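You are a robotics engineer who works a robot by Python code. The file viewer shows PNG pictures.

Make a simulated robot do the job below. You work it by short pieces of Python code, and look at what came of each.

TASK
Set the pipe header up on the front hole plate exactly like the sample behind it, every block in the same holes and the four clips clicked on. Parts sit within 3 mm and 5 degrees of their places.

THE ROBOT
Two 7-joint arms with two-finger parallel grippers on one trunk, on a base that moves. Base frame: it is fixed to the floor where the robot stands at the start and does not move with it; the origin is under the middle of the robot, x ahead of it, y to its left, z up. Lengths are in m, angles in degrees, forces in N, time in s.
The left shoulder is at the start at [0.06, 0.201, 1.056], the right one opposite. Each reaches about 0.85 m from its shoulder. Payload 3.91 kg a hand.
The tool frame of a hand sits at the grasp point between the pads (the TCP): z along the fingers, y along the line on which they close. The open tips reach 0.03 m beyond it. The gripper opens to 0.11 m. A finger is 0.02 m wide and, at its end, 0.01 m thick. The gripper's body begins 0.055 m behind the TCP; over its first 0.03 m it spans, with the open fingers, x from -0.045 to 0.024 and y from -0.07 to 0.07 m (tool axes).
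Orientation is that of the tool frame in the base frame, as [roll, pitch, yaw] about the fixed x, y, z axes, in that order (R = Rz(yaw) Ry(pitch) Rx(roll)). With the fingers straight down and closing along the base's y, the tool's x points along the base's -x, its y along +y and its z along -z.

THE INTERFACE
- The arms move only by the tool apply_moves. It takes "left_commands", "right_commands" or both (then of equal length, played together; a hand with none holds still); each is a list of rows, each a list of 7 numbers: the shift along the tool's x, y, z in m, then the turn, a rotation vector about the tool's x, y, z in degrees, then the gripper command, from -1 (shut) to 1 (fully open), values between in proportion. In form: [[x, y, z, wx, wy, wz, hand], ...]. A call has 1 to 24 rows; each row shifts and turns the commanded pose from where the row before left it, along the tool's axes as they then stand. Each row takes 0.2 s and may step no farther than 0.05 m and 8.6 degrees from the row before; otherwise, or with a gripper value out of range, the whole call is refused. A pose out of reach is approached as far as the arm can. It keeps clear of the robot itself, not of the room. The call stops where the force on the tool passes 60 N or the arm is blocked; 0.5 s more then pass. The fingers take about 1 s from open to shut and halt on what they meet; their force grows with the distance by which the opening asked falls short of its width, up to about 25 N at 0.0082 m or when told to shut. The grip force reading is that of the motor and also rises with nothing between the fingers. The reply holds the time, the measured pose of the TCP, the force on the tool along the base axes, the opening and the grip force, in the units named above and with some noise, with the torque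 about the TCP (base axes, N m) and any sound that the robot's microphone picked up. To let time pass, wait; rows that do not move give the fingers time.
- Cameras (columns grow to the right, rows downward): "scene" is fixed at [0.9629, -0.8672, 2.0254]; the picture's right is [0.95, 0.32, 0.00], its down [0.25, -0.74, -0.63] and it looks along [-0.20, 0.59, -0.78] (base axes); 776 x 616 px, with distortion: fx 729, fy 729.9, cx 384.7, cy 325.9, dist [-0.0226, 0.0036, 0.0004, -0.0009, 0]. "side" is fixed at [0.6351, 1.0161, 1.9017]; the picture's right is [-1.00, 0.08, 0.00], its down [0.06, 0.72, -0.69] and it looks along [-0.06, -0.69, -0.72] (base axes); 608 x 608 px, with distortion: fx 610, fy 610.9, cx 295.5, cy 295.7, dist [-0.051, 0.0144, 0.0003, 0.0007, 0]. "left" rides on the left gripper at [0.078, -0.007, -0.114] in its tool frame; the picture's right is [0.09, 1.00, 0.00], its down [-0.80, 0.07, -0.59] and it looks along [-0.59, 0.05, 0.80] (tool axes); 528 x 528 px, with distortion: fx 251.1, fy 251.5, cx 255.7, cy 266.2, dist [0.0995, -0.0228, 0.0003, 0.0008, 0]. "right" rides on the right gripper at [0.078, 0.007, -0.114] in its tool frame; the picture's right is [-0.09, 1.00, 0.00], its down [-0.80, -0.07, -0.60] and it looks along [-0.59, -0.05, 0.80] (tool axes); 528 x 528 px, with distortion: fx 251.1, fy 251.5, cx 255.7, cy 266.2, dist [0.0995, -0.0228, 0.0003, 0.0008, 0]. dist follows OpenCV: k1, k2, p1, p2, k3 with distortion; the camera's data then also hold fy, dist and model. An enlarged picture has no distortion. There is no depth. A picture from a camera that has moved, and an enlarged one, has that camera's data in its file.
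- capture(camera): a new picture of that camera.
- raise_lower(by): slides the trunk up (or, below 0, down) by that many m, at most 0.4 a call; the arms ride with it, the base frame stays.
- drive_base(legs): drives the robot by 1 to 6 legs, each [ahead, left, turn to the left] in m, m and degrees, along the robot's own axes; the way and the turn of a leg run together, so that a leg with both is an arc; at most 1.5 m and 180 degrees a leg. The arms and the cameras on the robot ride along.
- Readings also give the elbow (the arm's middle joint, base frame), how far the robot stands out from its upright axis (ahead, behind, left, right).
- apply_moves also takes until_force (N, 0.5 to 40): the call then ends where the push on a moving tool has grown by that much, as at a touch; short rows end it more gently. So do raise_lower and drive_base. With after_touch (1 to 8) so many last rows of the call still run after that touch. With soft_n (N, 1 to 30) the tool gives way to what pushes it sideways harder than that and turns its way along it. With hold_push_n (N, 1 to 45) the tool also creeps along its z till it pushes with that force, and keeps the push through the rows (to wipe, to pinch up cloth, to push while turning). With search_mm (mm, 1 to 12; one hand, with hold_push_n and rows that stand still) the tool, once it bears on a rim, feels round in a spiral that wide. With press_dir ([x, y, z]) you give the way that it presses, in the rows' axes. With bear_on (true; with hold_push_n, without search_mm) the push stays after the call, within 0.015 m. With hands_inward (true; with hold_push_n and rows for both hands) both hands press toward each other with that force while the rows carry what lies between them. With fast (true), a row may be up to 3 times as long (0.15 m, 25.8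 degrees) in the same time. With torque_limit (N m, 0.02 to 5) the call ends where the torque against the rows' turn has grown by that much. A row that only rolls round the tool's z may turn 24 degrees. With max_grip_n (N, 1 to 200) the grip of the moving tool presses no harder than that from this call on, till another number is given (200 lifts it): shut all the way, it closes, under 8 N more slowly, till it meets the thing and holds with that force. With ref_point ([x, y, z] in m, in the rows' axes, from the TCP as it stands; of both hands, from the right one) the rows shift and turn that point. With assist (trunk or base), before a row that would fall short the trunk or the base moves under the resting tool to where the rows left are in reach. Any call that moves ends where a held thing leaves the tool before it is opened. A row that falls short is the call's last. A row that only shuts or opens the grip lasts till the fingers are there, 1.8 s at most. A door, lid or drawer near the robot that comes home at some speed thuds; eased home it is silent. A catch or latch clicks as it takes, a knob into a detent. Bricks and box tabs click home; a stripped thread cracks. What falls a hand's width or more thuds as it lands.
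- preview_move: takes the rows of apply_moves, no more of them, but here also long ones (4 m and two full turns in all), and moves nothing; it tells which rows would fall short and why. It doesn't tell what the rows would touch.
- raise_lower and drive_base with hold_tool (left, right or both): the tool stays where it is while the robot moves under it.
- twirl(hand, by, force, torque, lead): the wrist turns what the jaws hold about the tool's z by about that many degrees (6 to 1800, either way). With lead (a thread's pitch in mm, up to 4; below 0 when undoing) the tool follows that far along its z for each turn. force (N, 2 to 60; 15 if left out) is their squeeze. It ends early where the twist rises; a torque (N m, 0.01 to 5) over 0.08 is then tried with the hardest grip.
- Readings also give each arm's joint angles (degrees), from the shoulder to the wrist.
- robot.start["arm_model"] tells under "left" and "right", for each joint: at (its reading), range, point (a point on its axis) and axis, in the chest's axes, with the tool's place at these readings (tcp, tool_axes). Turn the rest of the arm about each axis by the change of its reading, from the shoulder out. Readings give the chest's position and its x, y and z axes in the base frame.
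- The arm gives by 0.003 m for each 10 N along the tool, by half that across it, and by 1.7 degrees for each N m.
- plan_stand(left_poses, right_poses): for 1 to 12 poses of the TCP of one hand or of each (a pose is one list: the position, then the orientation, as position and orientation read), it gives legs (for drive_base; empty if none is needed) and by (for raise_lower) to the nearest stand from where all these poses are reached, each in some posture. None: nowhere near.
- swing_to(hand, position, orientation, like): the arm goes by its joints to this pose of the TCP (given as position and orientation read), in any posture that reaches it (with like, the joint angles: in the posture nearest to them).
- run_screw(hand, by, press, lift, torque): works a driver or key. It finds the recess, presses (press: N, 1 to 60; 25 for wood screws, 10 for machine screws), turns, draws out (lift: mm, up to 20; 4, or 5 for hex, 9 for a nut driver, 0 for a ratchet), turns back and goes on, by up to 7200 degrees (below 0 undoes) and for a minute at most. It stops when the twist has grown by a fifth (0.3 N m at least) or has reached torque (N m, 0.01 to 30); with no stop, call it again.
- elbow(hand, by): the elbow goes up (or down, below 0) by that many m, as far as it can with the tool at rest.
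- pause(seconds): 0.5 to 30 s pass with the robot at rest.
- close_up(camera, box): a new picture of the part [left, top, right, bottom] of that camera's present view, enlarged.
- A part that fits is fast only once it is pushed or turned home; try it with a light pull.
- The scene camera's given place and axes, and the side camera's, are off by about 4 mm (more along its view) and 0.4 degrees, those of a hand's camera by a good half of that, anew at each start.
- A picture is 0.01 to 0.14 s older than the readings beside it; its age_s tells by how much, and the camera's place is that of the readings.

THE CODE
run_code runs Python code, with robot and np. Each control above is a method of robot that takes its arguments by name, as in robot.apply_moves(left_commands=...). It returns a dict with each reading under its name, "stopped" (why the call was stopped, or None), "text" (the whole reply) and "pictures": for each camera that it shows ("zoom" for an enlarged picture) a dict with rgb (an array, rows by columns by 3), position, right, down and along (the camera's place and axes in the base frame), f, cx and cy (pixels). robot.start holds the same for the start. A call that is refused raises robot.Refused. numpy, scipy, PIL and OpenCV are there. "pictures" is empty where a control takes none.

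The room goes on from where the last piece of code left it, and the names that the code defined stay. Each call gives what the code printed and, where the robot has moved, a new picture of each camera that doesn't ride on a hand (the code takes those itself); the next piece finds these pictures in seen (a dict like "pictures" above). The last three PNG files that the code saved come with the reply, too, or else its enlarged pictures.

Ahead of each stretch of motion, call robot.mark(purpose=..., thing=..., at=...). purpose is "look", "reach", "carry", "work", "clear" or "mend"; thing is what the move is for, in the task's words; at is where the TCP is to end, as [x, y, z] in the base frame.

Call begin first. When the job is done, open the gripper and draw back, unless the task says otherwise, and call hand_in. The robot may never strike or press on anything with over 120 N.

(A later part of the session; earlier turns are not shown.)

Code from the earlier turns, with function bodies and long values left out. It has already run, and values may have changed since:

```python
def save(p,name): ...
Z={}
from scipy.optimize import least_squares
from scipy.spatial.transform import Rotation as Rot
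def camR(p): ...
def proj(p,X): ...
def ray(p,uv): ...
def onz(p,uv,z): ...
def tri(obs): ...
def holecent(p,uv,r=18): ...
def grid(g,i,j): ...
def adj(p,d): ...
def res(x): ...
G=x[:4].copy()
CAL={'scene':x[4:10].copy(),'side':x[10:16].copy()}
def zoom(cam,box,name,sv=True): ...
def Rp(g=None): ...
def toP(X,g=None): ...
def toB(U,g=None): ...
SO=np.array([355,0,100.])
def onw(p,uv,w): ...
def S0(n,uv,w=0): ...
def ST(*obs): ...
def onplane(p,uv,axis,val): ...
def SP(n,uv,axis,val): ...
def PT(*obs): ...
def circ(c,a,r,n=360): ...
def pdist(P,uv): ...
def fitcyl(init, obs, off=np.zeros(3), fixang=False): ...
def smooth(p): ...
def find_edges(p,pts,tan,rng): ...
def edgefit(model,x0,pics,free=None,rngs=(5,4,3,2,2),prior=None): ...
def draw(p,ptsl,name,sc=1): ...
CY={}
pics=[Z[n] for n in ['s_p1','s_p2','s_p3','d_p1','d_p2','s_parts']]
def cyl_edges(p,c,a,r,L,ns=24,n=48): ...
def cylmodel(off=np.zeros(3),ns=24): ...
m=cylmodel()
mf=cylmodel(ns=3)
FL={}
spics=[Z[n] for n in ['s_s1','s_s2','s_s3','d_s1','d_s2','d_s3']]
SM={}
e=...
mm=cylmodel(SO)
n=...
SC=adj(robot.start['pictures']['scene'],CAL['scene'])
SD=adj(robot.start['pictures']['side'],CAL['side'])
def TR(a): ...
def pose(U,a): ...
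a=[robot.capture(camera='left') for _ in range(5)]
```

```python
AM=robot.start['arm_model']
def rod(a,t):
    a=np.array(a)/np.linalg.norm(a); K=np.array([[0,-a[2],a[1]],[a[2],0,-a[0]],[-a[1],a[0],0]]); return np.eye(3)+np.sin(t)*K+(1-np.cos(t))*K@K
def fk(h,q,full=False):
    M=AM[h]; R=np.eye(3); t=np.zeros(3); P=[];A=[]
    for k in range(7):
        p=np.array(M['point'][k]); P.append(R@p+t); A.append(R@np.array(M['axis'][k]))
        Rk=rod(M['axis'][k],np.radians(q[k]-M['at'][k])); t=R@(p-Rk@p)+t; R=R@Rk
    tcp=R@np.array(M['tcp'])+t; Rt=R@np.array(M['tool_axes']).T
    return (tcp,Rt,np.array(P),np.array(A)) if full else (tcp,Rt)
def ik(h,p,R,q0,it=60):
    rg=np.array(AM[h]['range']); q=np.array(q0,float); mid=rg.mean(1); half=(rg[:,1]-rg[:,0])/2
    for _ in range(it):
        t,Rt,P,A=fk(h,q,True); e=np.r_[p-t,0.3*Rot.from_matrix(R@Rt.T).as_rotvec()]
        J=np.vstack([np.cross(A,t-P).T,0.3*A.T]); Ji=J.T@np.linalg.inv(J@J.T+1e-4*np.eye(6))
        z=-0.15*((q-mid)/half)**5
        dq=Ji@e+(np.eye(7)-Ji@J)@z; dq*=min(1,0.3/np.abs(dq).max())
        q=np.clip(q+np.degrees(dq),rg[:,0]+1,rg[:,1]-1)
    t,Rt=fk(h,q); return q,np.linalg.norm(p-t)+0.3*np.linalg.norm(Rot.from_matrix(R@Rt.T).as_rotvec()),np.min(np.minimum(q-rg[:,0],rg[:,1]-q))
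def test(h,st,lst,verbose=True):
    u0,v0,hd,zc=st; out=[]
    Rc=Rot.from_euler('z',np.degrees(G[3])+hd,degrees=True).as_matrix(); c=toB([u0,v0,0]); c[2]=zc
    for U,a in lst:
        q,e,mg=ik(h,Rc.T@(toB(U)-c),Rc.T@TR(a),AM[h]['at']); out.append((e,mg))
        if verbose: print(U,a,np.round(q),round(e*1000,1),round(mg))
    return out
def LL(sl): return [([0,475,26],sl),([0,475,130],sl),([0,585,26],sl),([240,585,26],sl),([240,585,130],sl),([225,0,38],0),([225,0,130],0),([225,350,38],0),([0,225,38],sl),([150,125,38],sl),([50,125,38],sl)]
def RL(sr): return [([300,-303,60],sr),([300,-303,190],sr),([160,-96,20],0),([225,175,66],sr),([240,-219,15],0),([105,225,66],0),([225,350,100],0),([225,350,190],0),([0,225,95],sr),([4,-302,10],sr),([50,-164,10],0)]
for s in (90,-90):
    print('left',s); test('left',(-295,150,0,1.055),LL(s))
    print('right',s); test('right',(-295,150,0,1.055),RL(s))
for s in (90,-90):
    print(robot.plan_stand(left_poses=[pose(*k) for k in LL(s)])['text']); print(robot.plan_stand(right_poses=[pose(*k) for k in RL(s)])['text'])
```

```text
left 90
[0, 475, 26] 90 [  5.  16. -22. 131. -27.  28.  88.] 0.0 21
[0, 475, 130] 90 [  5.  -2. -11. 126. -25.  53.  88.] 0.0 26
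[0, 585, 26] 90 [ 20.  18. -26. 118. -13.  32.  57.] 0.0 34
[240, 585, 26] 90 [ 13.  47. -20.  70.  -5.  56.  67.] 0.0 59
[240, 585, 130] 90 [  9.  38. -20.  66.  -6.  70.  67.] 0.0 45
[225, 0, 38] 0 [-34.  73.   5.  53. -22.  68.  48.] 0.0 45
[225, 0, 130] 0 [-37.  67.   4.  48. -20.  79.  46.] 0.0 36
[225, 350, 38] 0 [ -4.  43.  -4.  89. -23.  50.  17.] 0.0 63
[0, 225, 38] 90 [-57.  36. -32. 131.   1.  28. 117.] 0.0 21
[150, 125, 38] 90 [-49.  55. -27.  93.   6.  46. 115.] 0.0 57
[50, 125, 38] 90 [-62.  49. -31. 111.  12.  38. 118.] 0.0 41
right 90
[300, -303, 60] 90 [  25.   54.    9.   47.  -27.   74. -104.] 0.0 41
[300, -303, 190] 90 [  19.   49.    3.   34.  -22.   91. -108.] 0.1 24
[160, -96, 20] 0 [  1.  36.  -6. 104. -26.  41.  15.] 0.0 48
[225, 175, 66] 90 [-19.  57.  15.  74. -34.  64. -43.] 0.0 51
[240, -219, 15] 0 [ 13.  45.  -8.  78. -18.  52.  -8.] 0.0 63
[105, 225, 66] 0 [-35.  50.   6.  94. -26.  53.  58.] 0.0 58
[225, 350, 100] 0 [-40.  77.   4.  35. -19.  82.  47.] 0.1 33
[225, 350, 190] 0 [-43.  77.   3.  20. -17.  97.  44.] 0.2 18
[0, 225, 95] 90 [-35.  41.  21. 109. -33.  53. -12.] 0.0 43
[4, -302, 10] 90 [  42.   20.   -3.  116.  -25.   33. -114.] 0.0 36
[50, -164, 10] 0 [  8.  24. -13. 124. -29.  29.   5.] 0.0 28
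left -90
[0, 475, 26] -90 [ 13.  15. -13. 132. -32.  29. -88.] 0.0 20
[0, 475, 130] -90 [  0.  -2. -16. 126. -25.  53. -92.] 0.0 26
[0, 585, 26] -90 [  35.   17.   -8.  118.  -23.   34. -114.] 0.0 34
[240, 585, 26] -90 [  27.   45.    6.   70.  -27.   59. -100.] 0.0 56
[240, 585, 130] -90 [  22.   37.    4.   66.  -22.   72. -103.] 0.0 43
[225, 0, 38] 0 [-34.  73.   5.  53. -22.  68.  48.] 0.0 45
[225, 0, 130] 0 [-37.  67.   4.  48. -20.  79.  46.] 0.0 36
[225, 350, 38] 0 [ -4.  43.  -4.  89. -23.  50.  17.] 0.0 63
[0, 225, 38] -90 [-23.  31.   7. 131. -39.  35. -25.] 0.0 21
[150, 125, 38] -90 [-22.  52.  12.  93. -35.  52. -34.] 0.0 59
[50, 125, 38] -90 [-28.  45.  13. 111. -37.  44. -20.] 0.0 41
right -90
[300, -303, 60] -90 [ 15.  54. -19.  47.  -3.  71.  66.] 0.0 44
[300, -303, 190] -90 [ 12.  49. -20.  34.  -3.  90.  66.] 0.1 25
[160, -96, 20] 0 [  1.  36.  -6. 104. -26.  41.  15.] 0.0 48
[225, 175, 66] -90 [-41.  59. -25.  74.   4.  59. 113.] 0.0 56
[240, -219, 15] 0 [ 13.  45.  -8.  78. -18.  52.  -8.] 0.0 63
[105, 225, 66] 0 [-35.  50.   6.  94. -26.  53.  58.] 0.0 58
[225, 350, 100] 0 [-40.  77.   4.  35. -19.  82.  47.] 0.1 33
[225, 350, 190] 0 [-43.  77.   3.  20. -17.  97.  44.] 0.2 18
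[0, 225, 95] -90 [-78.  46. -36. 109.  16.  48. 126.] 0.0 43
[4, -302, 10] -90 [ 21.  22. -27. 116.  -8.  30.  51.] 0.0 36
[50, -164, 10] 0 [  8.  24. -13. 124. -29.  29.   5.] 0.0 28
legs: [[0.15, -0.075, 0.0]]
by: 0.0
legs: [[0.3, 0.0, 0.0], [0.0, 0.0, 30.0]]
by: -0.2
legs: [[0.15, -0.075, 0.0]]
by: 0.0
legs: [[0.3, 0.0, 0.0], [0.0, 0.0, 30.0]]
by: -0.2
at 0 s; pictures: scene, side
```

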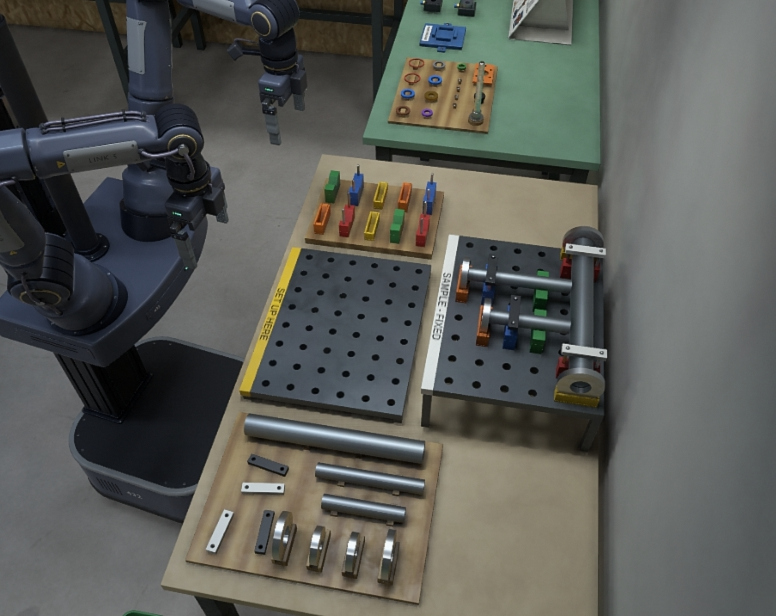

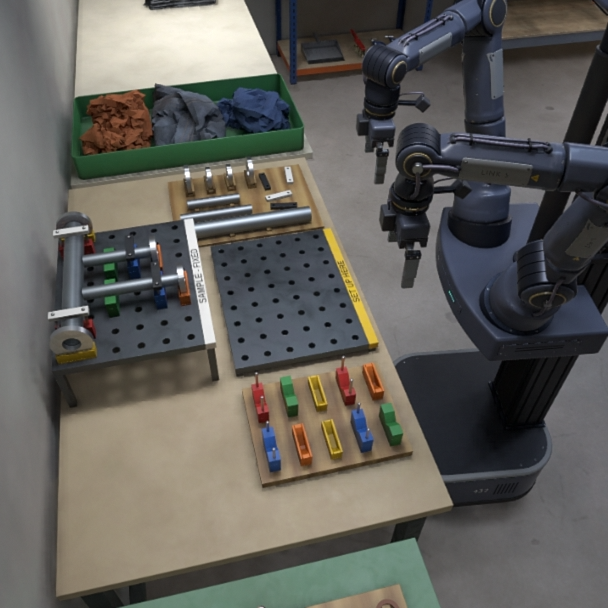

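```python
tg=toB([-295,150,0]); x0,y0,h0=robot.start['robot x, y, heading']
th=np.degrees(G[3])-h0
d=Rot.from_euler('z',-(h0+th/2),degrees=True).apply([tg[0]-x0,tg[1]-y0,0])
print(tg,d,th)
robot.mark(purpose='reach',thing='blocks and front hole plate (stand at the table)',at=[float(v) for v in toB([83,387,322])])
r=robot.drive_base(legs=[[float(d[0]),float(d[1]),float(th)]]); print(r['text']); LAST=r
print(toP([*r['robot x, y, heading'][:2],0]),toP(r['left_position']),toP(r['right_position']))
```

```text
[ 0.1619 -0.0759  0.8504] [ 0.154  -0.0847  0.    ] 8.110109174880941
time: 1.8
left_position: [0.5029, 0.2153, 1.1726]
left_orientation: [180.0, -0.2, -171.9]
left_ft_force: [0.4, -0.5, -0.4]
left_moment: [-0.02, 0.0, 0.02]
left_gripper_width: 0.1102
left_grasp_force: 0.1
left_joint angles: [-11.7, 2.6, 2.2, 91.6, -19.5, 90.9, 14.5]
left_elbow: [0.1941, 0.2491, 1.3702]
right_position: [0.5356, -0.1173, 1.1491]
right_orientation: [180.0, -0.2, -171.9]
right_ft_force: [0.0, -0.3, 0.0]
right_moment: [0.01, -0.01, -0.03]
right_gripper_width: 0.1099
right_grasp_force: 0.0
right_joint angles: [-25.5, 11.1, 9.3, 95.2, -18.2, 86.0, 38.1]
right_elbow: [0.3194, -0.3415, 1.3766]
trunk travel left (down, up): [-0.5, 0.09]
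robot x, y, heading: [0.1636, -0.0686, 8.2]
stands out: [0.425, 0.287, 0.384, 0.363]
chest position: [0.1631, -0.0716, 1.0554]
chest axes: [[0.99, 0.1408, -0.0016], [-0.1408, 0.99, -0.0002], [0.0016, 0.0004, 1.0]]
[-292.2615  156.9554 -850.361 ] [ 84.5083 388.8353 322.239 ] [ 68.794   55.0013 298.739 ]
at 2 s; pictures: scene, side
```

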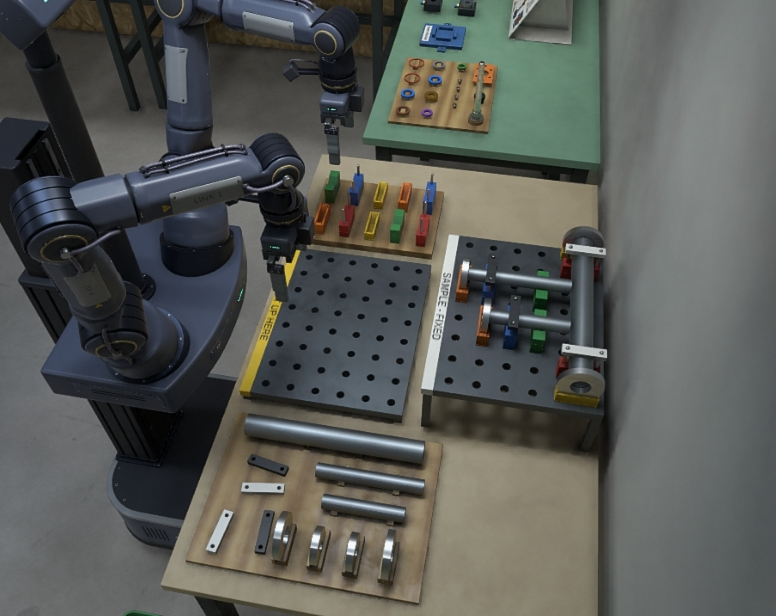

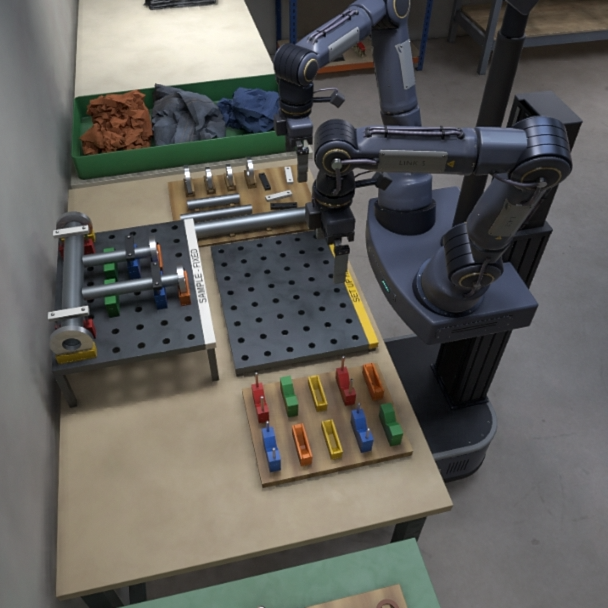

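```python
zoom('scene',[305,80,375,175],'s_gl'); zoom('scene',[245,215,325,310],'s_gr'); zoom('side',[300,195,390,295],'d_gl')
```

```text
at 2 s; pictures: s_gl.png, s_gr.png, d_gl.png
```

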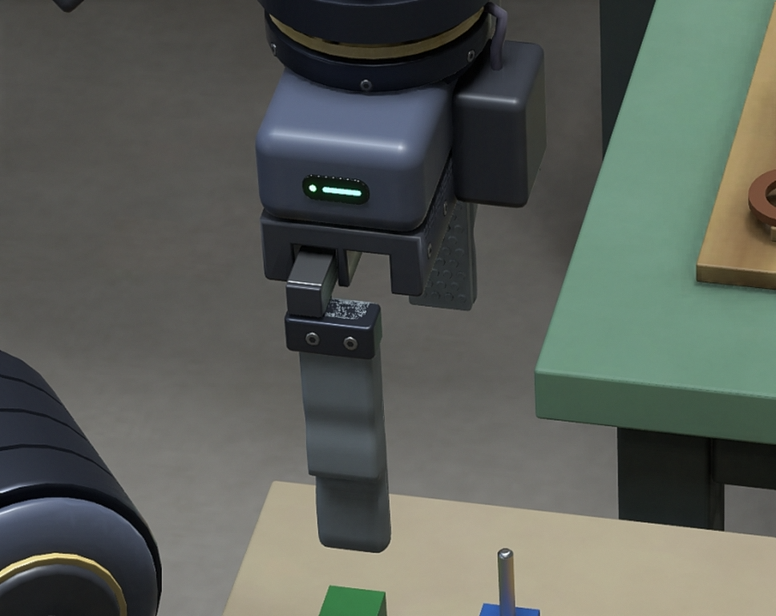

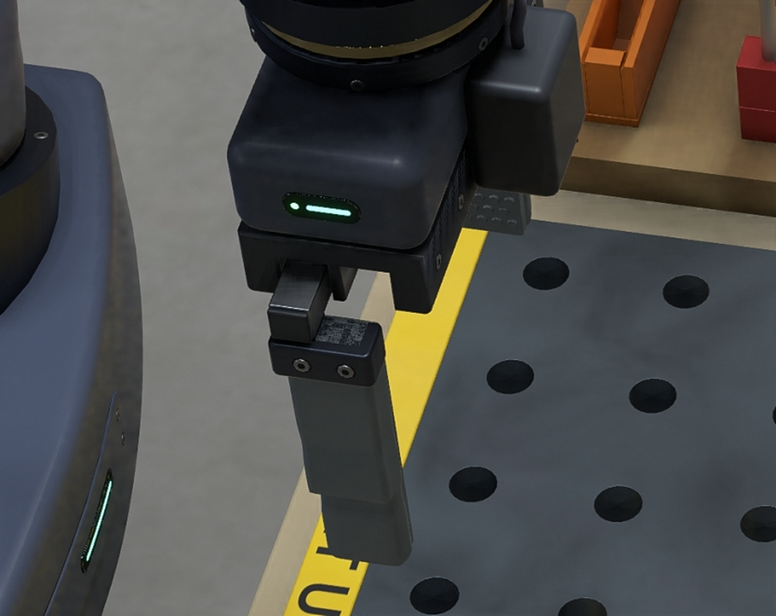

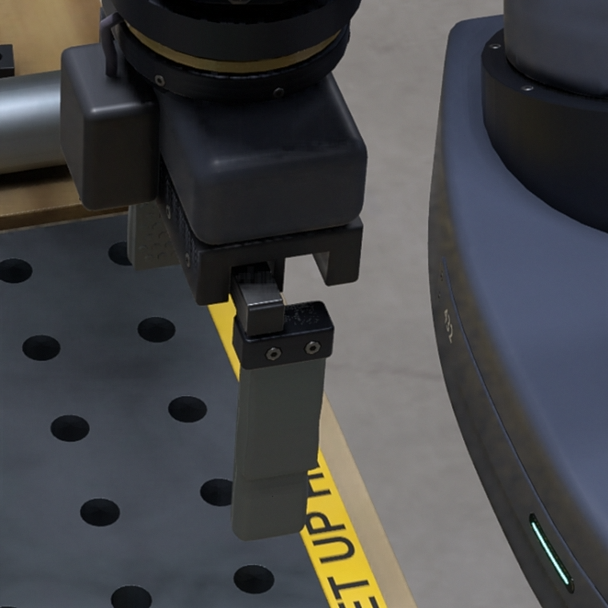

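```python
FLIP=np.diag([-1.,1,-1])
def R6(s): return Rp()@Rot.from_euler('ZYX',s[3:6],degrees=True).as_matrix()@FLIP
def meas(h,r=None):
    r=LAST if r is None else r
    R=Rot.from_euler('xyz',r[h+'_orientation'],degrees=True).as_matrix()
    return np.r_[toP(r[h+'_position']),Rot.from_matrix(Rp().T@R@FLIP).as_euler('ZYX',degrees=True)]
CMD={h:meas(h) for h in ('left','right')}; GR={'left':1.0,'right':1.0}
def gw(mm): return float(np.clip(mm/55-1,-1,1))
def s6(w,prev):
    w=list(w); return np.array(w+list(prev[len(w):]),float)
def dense(s0,wps,blend):
    P=[np.array(s0,float)]
    for w in wps: P.append(s6(w,P[-1]))
    out=[P[0]]; 
    for k in range(1,len(P)):
        if k<len(P)-1:
            b=blend[k-1] if hasattr(blend,'__len__') else blend
            l1=np.linalg.norm(P[k][:3]-P[k-1][:3]);l2=np.linalg.norm(P[k+1][:3]-P[k][:3])
            f1=min(b/max(l1,1e-6),0.5 if k>1 else 0.95); f2=min(b/max(l2,1e-6),0.5 if k<len(P)-2 else 0.95)
            A=P[k]+(P[k-1]-P[k])*f1; Bb=P[k]+(P[k+1]-P[k])*f2
            out+=list(np.linspace(out[-1],A,60)[1:])
            out+=[(1-t)**2*A+2*t*(1-t)*P[k]+t*t*Bb for t in np.linspace(0,1,60)[1:]]
        else: out+=list(np.linspace(out[-1],P[k],60)[1:])
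    return np.array(out)
def plan(s0,wps,blend=40,vmax=45,v0=12,v1=6,acc=9,n=None,wmax=8.0):
    D=dense(s0,wps,blend); dd=np.diff(D,axis=0)
    ds=np.maximum(np.linalg.norm(dd[:,:3],axis=1),np.linalg.norm(dd[:,3:],axis=1)*vmax/wmax)+1e-9
    s=np.r_[0,np.cumsum(ds)]; sm=(s[1:]+s[:-1])/2
    v=np.minimum(vmax,np.minimum(np.sqrt(v0**2+2*acc*sm),np.sqrt(v1**2+2*acc*(s[-1]-sm))))
    t=np.r_[0,np.cumsum(ds/v)]; N=max(1,int(np.ceil(t[-1]))) if n is None else n
    T=np.linspace(0,t[-1],N+1)[1:]
    return np.stack([np.interp(T,t,D[:,k]) for k in range(6)],1)
def rows_of(s0,S,g):
    rows=[];p=toB(s0[:3]);R=R6(s0)
    for k,s in enumerate(S):
        p1=toB(s[:3]);R1=R6(s)
        rows.append([float(v) for v in R.T@(p1-p)]+[float(v) for v in Rot.from_matrix(R.T@R1).as_rotvec(degrees=True)]+[float(g[k] if hasattr(g,'__len__') else g)])
        p,R=p1,R1
    return rows
def report(h,r):
    F=np.array(r[h+'_ft_force'])@Rp(); M=np.array(r[h+'_moment'])@Rp()
    print(h,'t',r['time'],'meas',np.round(meas(h,r),1),'cmd',np.round(CMD[h],1),'F',np.round(F,1),'M',np.round(M,2),'w',r[h+'_gripper_width'],r[h+'_grasp_force'],'| stop:',r['stopped'])
    extra=[l for l in r['text'].split('\n') if not any(l.startswith(k) for k in ('time','left_','right_','trunk travel','robot x','stands out','chest'))]
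    if extra: print('   ',extra)
def play(S,g=None,**kw):
    # S: dict hand->array of states ; g: dict hand->grip (scalar or list)
    global LAST
    g=g or {}; rows={h:rows_of(CMD[h],S[h],g.get(h,GR[h])) for h in S}
    N=len(next(iter(rows.values()))); k=0
    while k<N:
        e=min(N,k+24)
        r=robot.apply_moves(**{h+'_commands':rows[h][k:e] for h in rows},**kw); LAST=r
        for h in S: CMD[h]=np.array(S[h][e-1]); GR[h]=rows[h][e-1][6]
        k=e
        if r['stopped']: break
    for h in S: report(h,r)
    return r
def mark(purpose,thing,U): robot.mark(purpose=purpose,thing=thing,at=[float(v) for v in toB(U[:3])])
def prev(h,S,g=None):
    rows=rows_of(CMD[h],S,GR[h] if g is None else g); print(robot.preview_move(**{h+'_commands':rows[:24]})['text'])
SL=plan(CMD['left'],[[180,475,150,90,0,0],[180,475,75]],blend=50)
SR=plan(CMD['right'],[[120,-303,200,90,0,0]],n=len(SL))
print(len(SL)); prev('left',SL); prev('right',SR)
print(np.round(SL)); print(np.abs(np.diff(SR,axis=0)).max(0))
```

```text
16
every row is in reach
every row is in reach
[[ 88. 392. 317.   3.   0.   0.]
 [ 92. 396. 309.   7.   0.   0.]
 [ 98. 401. 297.  13.   0.   0.]
 [106. 408. 283.  20.   0.   0.]
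 [114. 416. 269.  28.   0.   0.]
 [122. 423. 254.  36.   0.   0.]
 [131. 430. 239.  43.   0.   0.]
 [139. 438. 224.  51.   0.   0.]
 [147. 445. 210.  59.   0.   0.]
 [155. 453. 195.  67.   0.   0.]
 [163. 460. 179.  74.   0.   0.]
 [171. 467. 158.  82.   0.   0.]
 [178. 473. 130.  88.   0.   0.]
 [180. 475. 103.  90.   0.   0.]
 [180. 475.  85.  90.   0.   0.]
 [180. 475.  75.  90.   0.   0.]]
[ 4.0909 28.601   7.8883  7.207   0.016   0.    ]
at 2 s; pictures: scene, side
```

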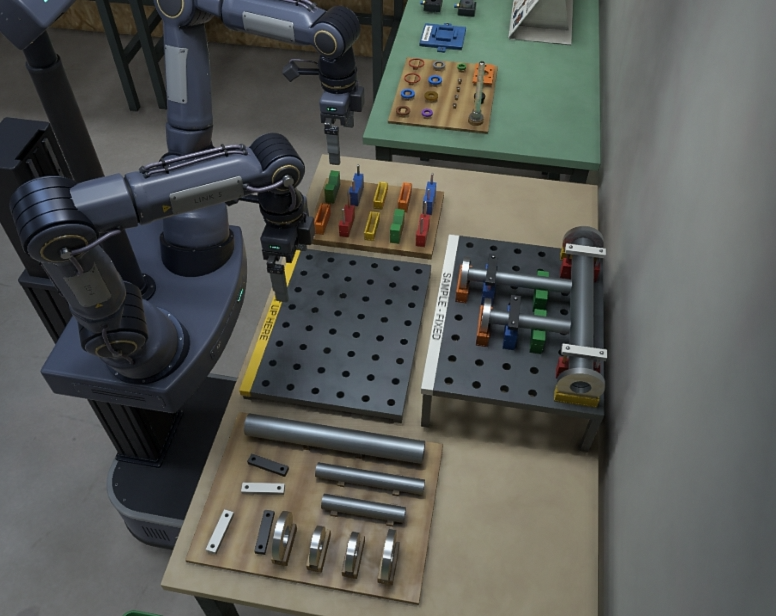

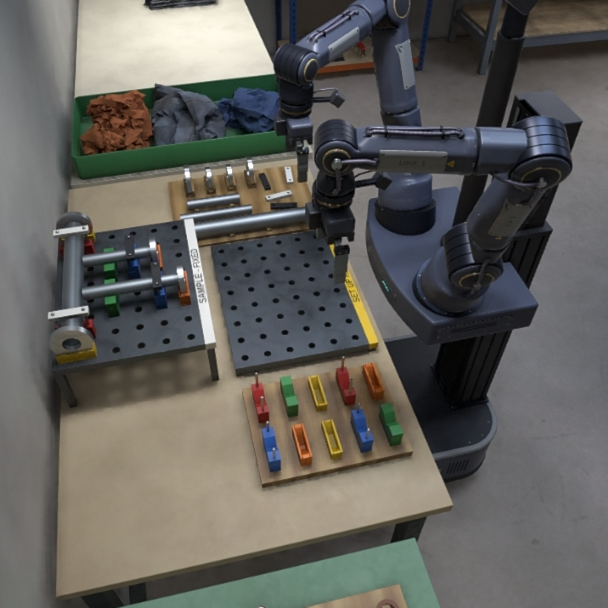

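```python
mark('reach','green block',[180,475,75])
r=play({'left':SL,'right':SR},{'left':gw(36),'right':gw(30)})
print(r['left_joint angles'],r['right_joint angles'],r['chest position'])
zoom('scene',[360,150,450,255],'s_a'); zoom('side',[240,325,340,425],'d_a')
p=robot.capture(camera='left')['pictures']['left']; Z['l_a']=p; save(p,'l_a.png')
```

```text
left t 6.0 meas [178.5 474.1  75.4  89.9   0.1  -0. ] cmd [180. 475.  75.  90.   0.   0.] F [0.4 0.4 0.1] M [-0.01  0.01  0.01] w 0.0357 0.1 | stop: None
    ["left joints allow a turn about the tool's z of: [290.0, -140.0]", "right joints allow a turn about the tool's z of: [340.0, -60.0]"]
right t 6.0 meas [ 121.9 -303.9  199.4   90.2    0.     0. ] cmd [ 120. -303.  200.   90.    0.    0.] F [0.  0.  1.5] M [0. 0. 0.] w 0.03 0.0 | stop: None
    ["left joints allow a turn about the tool's z of: [290.0, -140.0]", "right joints allow a turn about the tool's z of: [340.0, -60.0]"]
[0.6, 30.5, -15.8, 95.8, -14.8, 50.6, 85.1] [18.4, 15.3, -9.1, 84.4, -16.1, 71.8, -113.4] [0.1632, -0.072, 1.0554]
at 6 s; pictures: scene, side, s_a.png, d_a.png, l_a.png
```

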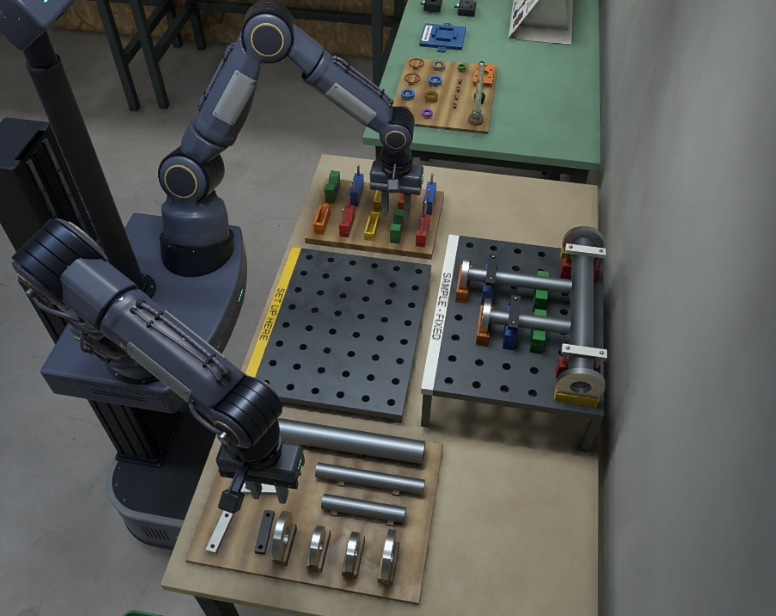

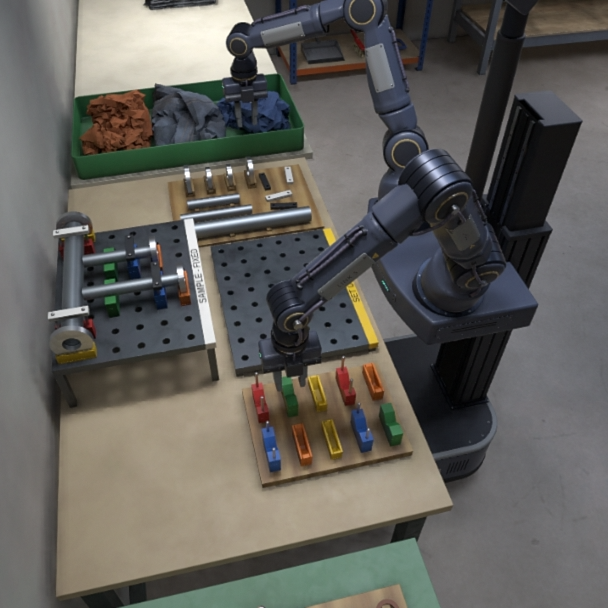

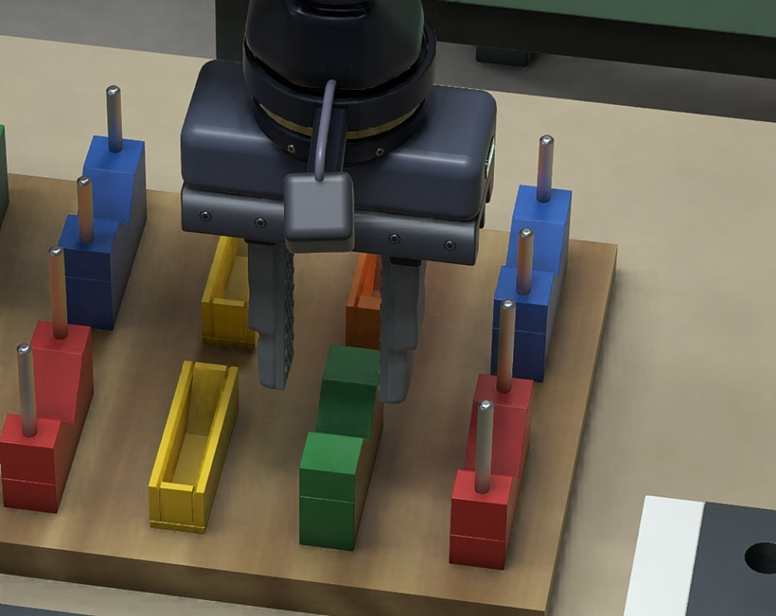

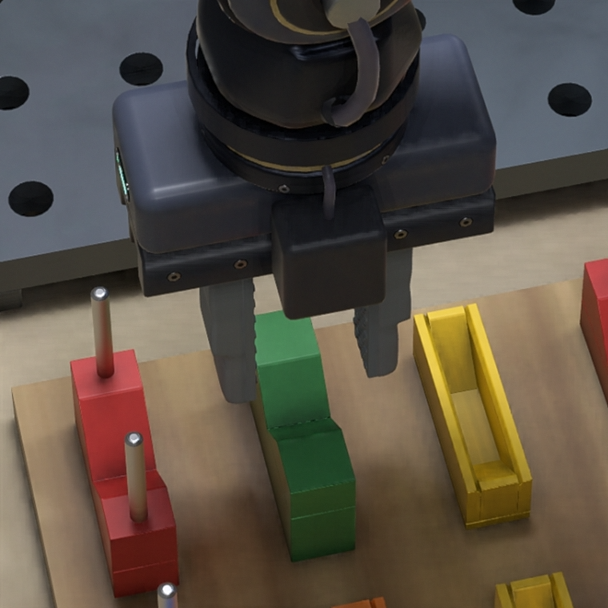

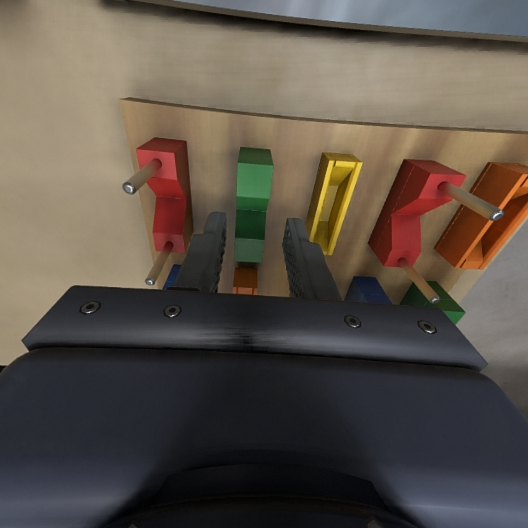

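```python
def TP(s,pts):  # tool-frame points (mm) -> plate coords
    return s[:3]+np.atleast_2d(pts)@(Rp().T@R6(s)).T
def handcam(h,p,r):  # camera pose in tool frame from a reading
    pass
ob_s=[(205,216),(260,222),(394,238),(450,245)]; ob_d=[(174,276),(240,264),(401,234),(466,221)]
def rs(x):
    s=x[:6]; a,b1,b2,c,tw=x[6:]
    A=TP(s,[[a,b2,c],[a,b1,c],[a,-b1,c],[a,-b2,c]]); Bk=TP(s,[[-a,-b2,c],[-a,-b1,c],[-a,b1,c],[-a,b2,c]])
    r=list((proj(Z['s_a'],toB(A))-ob_s).ravel())+list((proj(Z['d_a'],toB(Bk))-ob_d).ravel())
    r+=list((proj(Z['s_a'],toB(TP(s,[[tw,17.85,30],[tw,-17.85,30]])))-[(284,389),(381,402)]).ravel()*0.5)
    r+=list((proj(Z['d_a'],toB(TP(s,[[-tw,-17.85,30],[-tw,17.85,30]])))-[(252,402),(368,378)]).ravel()*0.5)
    r+=[(tw-9.5)*3,(a-23.5)*1,(s[4]-0.1)*8,s[5]*8]
    return np.array(r)
s=least_squares(rs,np.r_[CMD['left'],23,25,46,-62,9.5]); print(np.round(s.x,2)); print(np.round(s.fun,1))
# hand camera PnP on pin tips
p=Z['l_a']; print(toP(p['position']))
print(proj(p,toB([[240,446,68.3],[240,504,68.3],[60,446,68.3],[60,504,68.3]])))
zoom('left',[100,120,400,320],'l_z')
```

```text
[177.46 474.09  75.19  90.14   0.06  -0.05  23.66  25.27  45.99 -65.11   9.5 ]
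[-0.4 -0.  -0.5  0.3  0.1 -0.2 -0.4 -0.8 -0.5  0.7 -0.   0.1 -0.6 -0.4 -0.5  0.2  1.2  0.7 -2.2 -0.4  2.9 -1.1 -2.1  0.5 -0.   0.2 -0.3 -0.4]
[185.9064 397.3697 189.239 ]
[[133.6959 189.8351]
 [153.215  282.601 ]
 [500.8894 217.6141]
 [438.0904 301.7232]]
at 6 s; pictures: l_z.png
```

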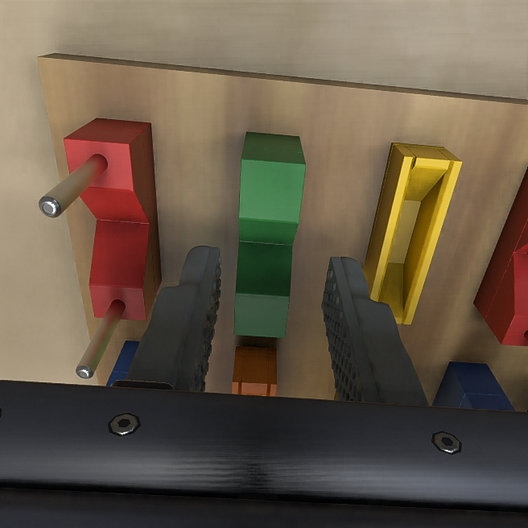

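```python
CMD['left']=np.array([177.5,474.1,75.2,90.05,0,0])
S=plan(CMD['left'],[[180,475,55,90],[180,475,26]],blend=15,v0=8,v1=5,acc=6)
mark('reach','green block',[180,475,26])
r=play({'left':S})
r=play({'left':[CMD['left']]},{'left':-1})
zoom('scene',[360,160,450,265],'s_a'); zoom('side',[240,335,340,435],'d_a')
```

```text
left t 7.2 meas [183.3 475.6  26.5  89.9   0.1   0.1] cmd [180. 475.  26.  90.   0.   0.] F [-0.5 -0.7 -0.4] M [-0.02  0.   -0.01] w 0.0357 0.1 | stop: None
    ["left joints allow a turn about the tool's z of: [290.0, -140.0]"]
left t 8.2 meas [182.1 475.8  26.6  89.9   0.1   0.1] cmd [180. 475.  26.  90.   0.   0.] F [-0.1  1.9 -0.2] M [-0.07 -0.06  0.03] w 0.0219 25.5 | stop: None
    ["left joints allow a turn about the tool's z of: [290.0, -140.0]"]
at 8 s; pictures: scene, side, s_a.png, d_a.png
```

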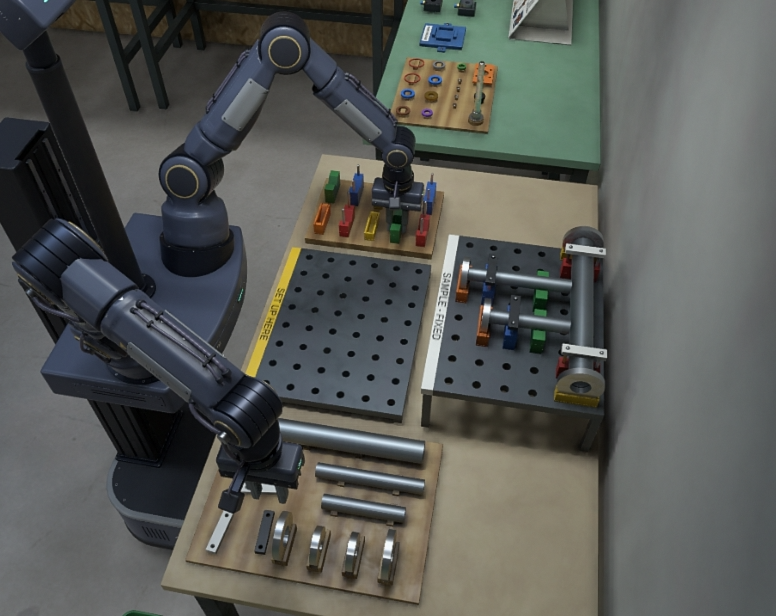

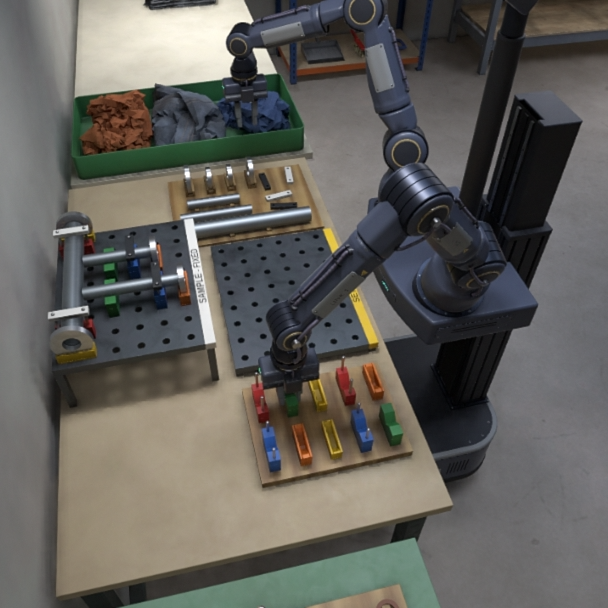

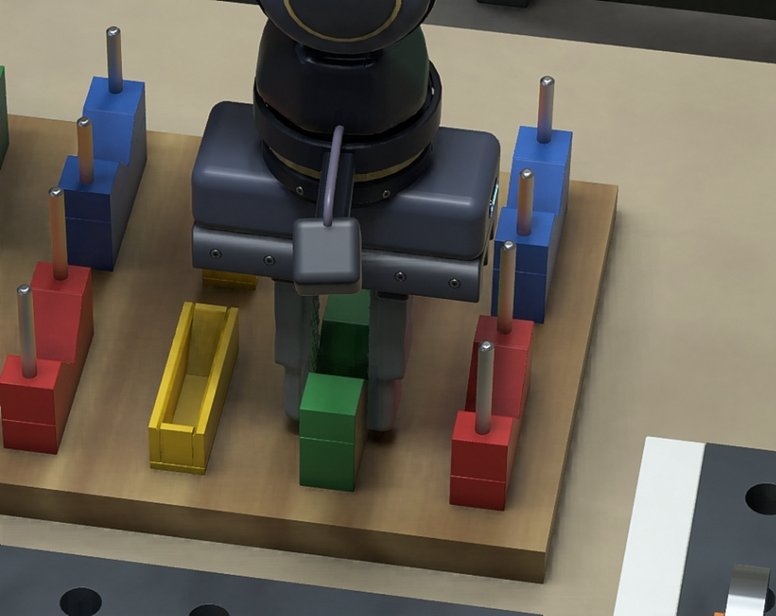

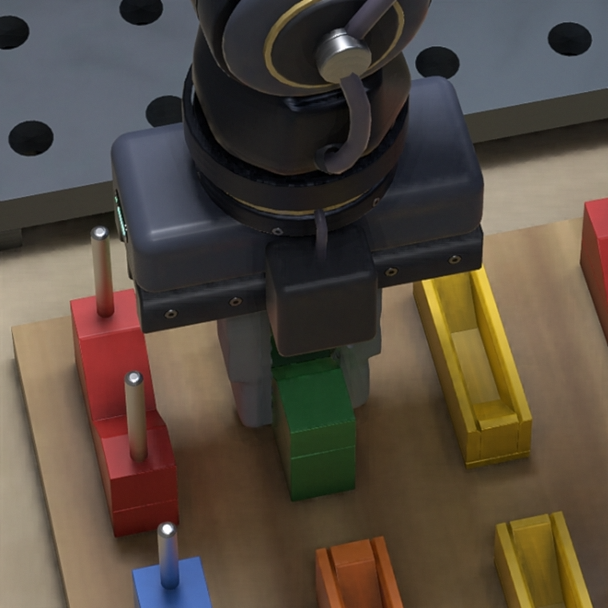

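```python
S=plan(CMD['left'],[[180,475,110],[150,125,110],[150,125,66]],blend=45,v0=6,v1=6,acc=9)
print(np.round(S[:,:3]))
mark('carry','green block',[150,125,38])
r=play({'left':S})
def look(U,half=90,tag='a',sv=True,cams=('scene','side')):
    out=[]
    for cam,P in (('scene',SC),('side',SD)):
        if cam not in cams: continue
        c=proj(P,toB(U))[0]; d=np.linalg.norm(toB(U)-P['position']); hp=half/1000*P['f']/d
        H,W=P['rgb'].shape[:2]; hx=hp*W/H
        box=[int(max(0,c[0]-hx)),int(max(0,c[1]-hp)),int(min(W,c[0]+hx)),int(min(H,c[1]+hp))]
        out.append(zoom(cam,box,('s_' if cam=='scene' else 'd_')+tag,sv))
    return out
look([150,125,50],100); zoom('left',[130,110,390,370],'l_z')
```

```text
[[180. 475.  36.]
 [180. 475.  55.]
 [180. 473.  82.]
 [178. 450. 107.]
 [174. 407. 110.]
 [170. 363. 110.]
 [167. 320. 110.]
 [163. 276. 110.]
 [159. 232. 110.]
 [156. 189. 110.]
 [152. 154. 108.]
 [151. 131.  94.]
 [150. 125.  76.]
 [150. 125.  66.]]
left t 11.8 meas [150.8 124.9  67.2  89.9   0.    0.1] cmd [150. 125.  66.  90.   0.   0.] F [ 0.1  0.3 -1.5] M [-0.01  0.01 -0.03] w 0.0219 24.9 | stop: None
    ["left joints allow a turn about the tool's z of: [340.0, -90.0]"]
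at 12 s; pictures: scene, side, s_a.png, d_a.png, l_z.png
```

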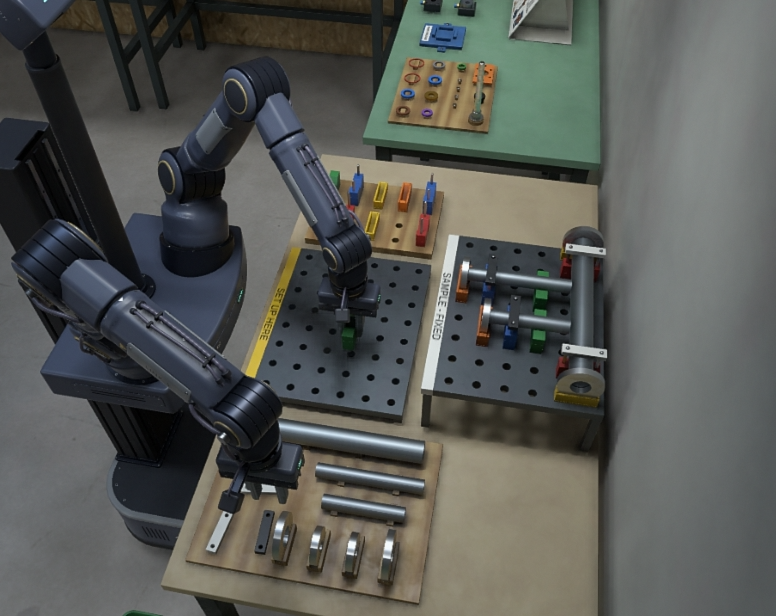

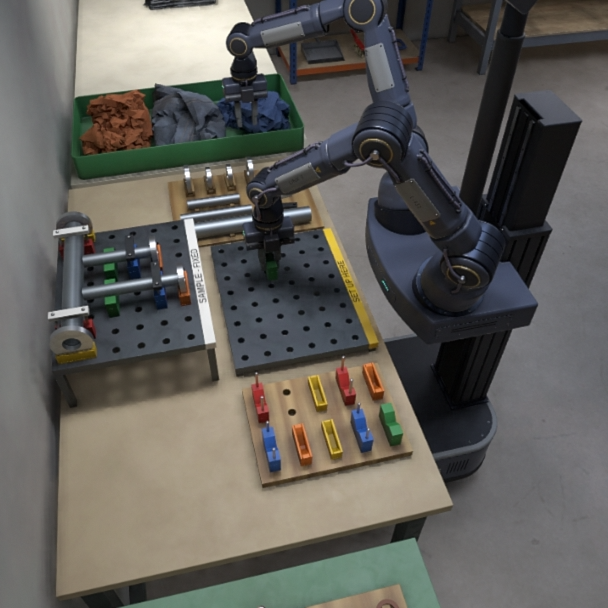

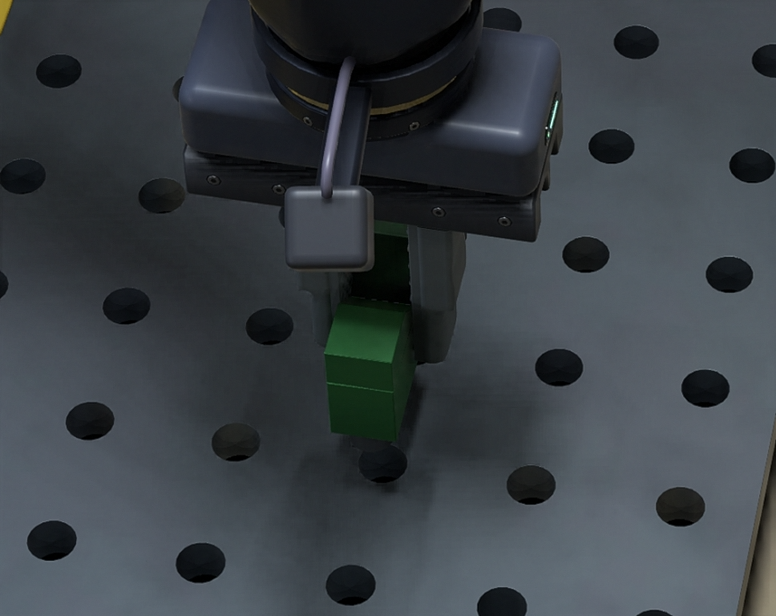

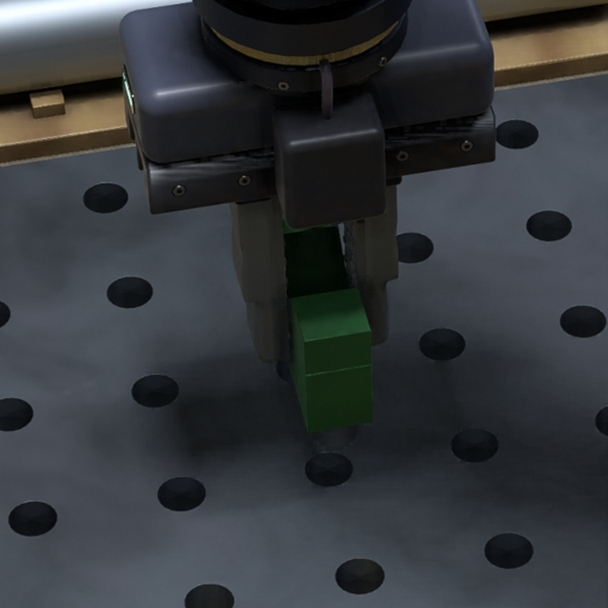

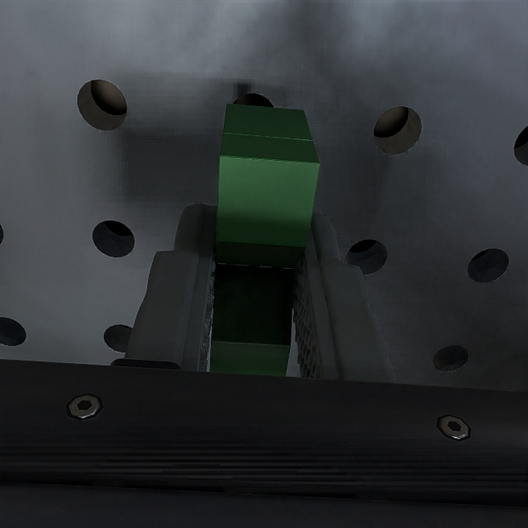

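```python
def box_segs(lo,hi):
    lo=np.array(lo,float);hi=np.array(hi,float);E=[];I=np.eye(3)
    for ax in range(3):
        a,b=[k for k in range(3) if k!=ax]
        for sa in (0,1):
            for sb in (0,1):
                p=lo.copy();q=lo.copy();q[ax]=hi[ax]
                p[a]=q[a]=(hi if sa else lo)[a];p[b]=q[b]=(hi if sb else lo)[b]
                E.append((p,q,I[a]*(2*sa-1),I[b]*(2*sb-1)))
    return E
def seg_samples(E,step=2.0,skip=None):
    P=[];T=[];N1=[];N2=[]
    for p,q,n1,n2 in E:
        L=np.linalg.norm(q-p); n=max(2,int(L/step))
        for t in np.linspace(1.5/L,1-1.5/L,n):
            x=p+(q-p)*t
            if skip and skip(x): continue
            P.append(x);T.append((q-p)/L);N1.append(n1);N2.append(n2)
    return [np.array(a) for a in (P,T,N1,N2)]
HT={'green':42,'blue':42,'red':35.5,'yellow':23,'orange':29.5}
def block_samples(col):
    H=HT[col]; Lh=36 if col in('green','blue','red') else 37
    sk=(lambda x: abs(x[1])<21 and x[2]>H-1) if Lh==36 else None
    return seg_samples(box_segs([-11,-Lh,0],[11,Lh,H]),2.0,sk)
def grip_boxes(w):
    return [([-11,w/2,-56],[11,w/2+17,31]),([-11,-w/2-17,-56],[11,-w/2,31]),([-25,-60,-112],[25,60,-54]),([-47,-19,-125],[-24,19,-64]),([64,-22,-135],[100,22,-98]),([-45,-45,-260],[45,45,-110])]
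def occl(o,pts,s,boxes):
    Rm=Rp().T@R6(s); ol=(o-s[:3])@Rm; pl=(pts-s[:3])@Rm; d=ol-pl; hit=np.zeros(len(pts),bool)
    for lo,hi in boxes:
        t1=(np.array(lo)-pl)/(d+1e-12);t2=(np.array(hi)-pl)/(d+1e-12)
        tn=np.minimum(t1,t2).max(1);tf=np.maximum(t1,t2).min(1); hit|=(tf>np.maximum(tn,0))&(tn<1)
    return hit
def rigid_fit(smp,x0,pics,hand=None,free=(0,1,2,3,4,5),rngs=(9,6,4,3,2,2),extra=None,prior=(0.1,0.1,0.1,0.5,1,1),show=None):
    P,T,N1,N2=smp; x0=np.array(x0,float); R0=Rot.from_euler('ZYX',x0[3:6],degrees=True).as_matrix(); masks={}
    for p in pics:
        o=toP(p['position']); W=x0[:3]+P@R0.T; d=o-W; d/=np.linalg.norm(d,axis=1)[:,None]
        v=((d*(N1@R0.T)).sum(1)>0.02)|((d*(N2@R0.T)).sum(1)>0.02)
        if hand is not None: v&=~occl(o,W,hand[0],grip_boxes(hand[1]))
        if extra is not None: v&=extra(p,W)
        masks[id(p)]=v
    def m(p,x):
        R=Rot.from_euler('ZYX',x[3:6],degrees=True).as_matrix(); v=masks[id(p)]
        return x[:3]+P[v]@R.T,T[v]@R.T
    x,e,n=edgefit(m,x0,pics,free=list(free),rngs=rngs,prior=prior)
    if show:
        for k,p in enumerate(pics): draw(p,[m(p,x)[0]],'%s%d.png'%(show,k))
    return x,e,n
x,e,n=rigid_fit(block_samples('green'),[150,125,28,0,0,0],[Z['s_a'],Z['d_a']],hand=(CMD['left'],22),show='o_b'); print(np.round(x,2),e,n)
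ob_s=[(214,180),(279,189),(438,211),(505,220)]; ob_d=[(179,190),(245,180),(402,156),(467,146)]
def screwfit(ob_s,ob_d,s0,ns='s_a',nd='d_a'):
    def rs(s):
        a,b1,b2,c=23.66,25.27,45.99,-65.11
        A=TP(s,[[a,b2,c],[a,b1,c],[a,-b1,c],[a,-b2,c]]); Bk=TP(s,[[-a,-b2,c],[-a,-b1,c],[-a,b1,c],[-a,b2,c]])
        return np.r_[(proj(Z[ns],toB(A))-ob_s).ravel(),(proj(Z[nd],toB(Bk))-ob_d).ravel(),s[4]*8,s[5]*8]
    s=least_squares(rs,s0); return s.x,np.abs(s.fun).max()
print(screwfit(ob_s,ob_d,CMD['left']))
```

```text
[147.3  124.13  28.9    0.33   0.03   0.01] 0.26867597971487 186
(array([147.591 , 125.1651,  67.7751,  90.1685,  -0.0149,  -0.036 ]), np.float64(1.0277731448219356))
at 12 s; pictures: o_b0.png, o_b1.png
```

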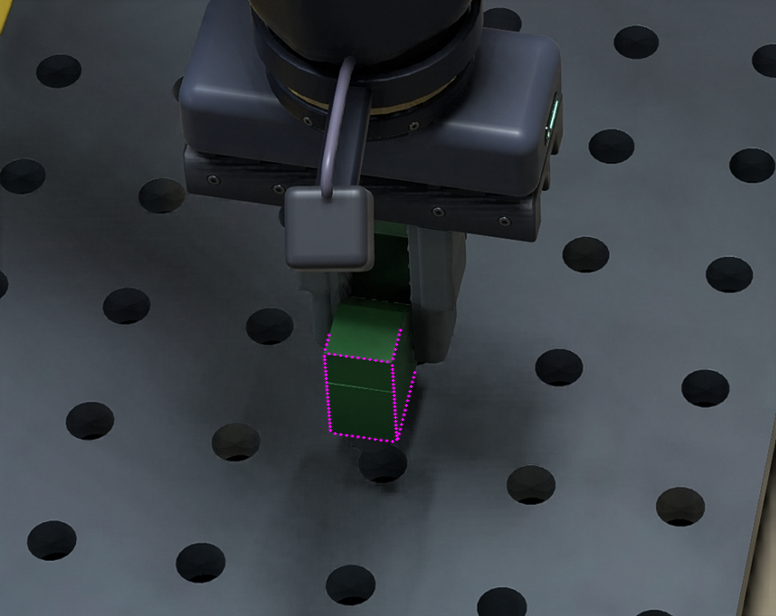

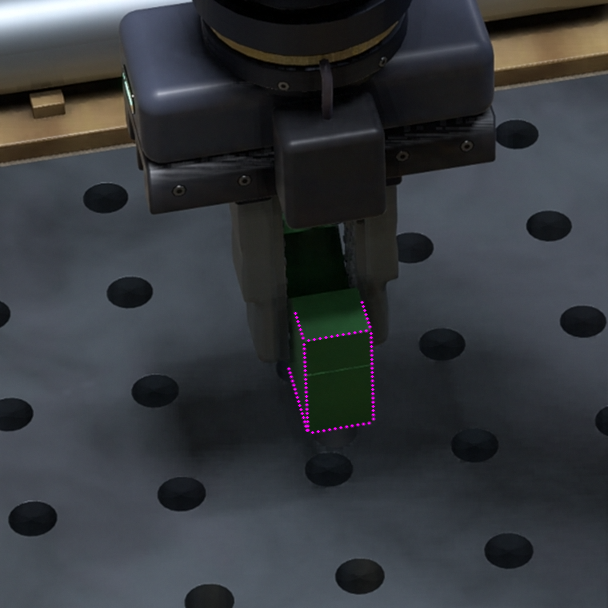

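```python
c=CMD['left'].copy(); c[0]+=2.7; c[1]+=0.87; c[3]-=0.3
S=[c+[0,0,-dz,0,0,0] for dz in (4,9,14,19,24,28,31,33)]
r=play({'left':S},until_force=8)
pics=look([150,125,30],80)
x,e,n=rigid_fit(block_samples('green'),[150,125,0,0,0,0],pics,hand=([150,125,38,90,0,0]+np.zeros(6),22),show='o_b'); print(np.round(x,2),e,n)
```

```text
left t 14.1 meas [153.5 126.6  38.5  89.9   0.    0.2] cmd [152.7 125.9  33.   89.7   0.    0. ] F [-3.2  0.8 -1.4] M [-0.04  0.07  0.03] w 0.0219 25.0 | stop: stopped in row 8 (left hand): the force on the tool changed by as much as was asked; the commanded pose now lies on the row's line, as far along as the tool got
    ["left joints allow a turn about the tool's z of: [340.0, -90.0]", "stopped in row 8 (left hand): the force on the tool changed by as much as was asked; the commanded pose now lies on the row's line, as far along as the tool got"]
[150.6  125.23   0.2    0.25   0.07   0.32] 0.46290886834775535 180
at 14 s; pictures: scene, side, d_a.png, o_b0.png, o_b1.png
```

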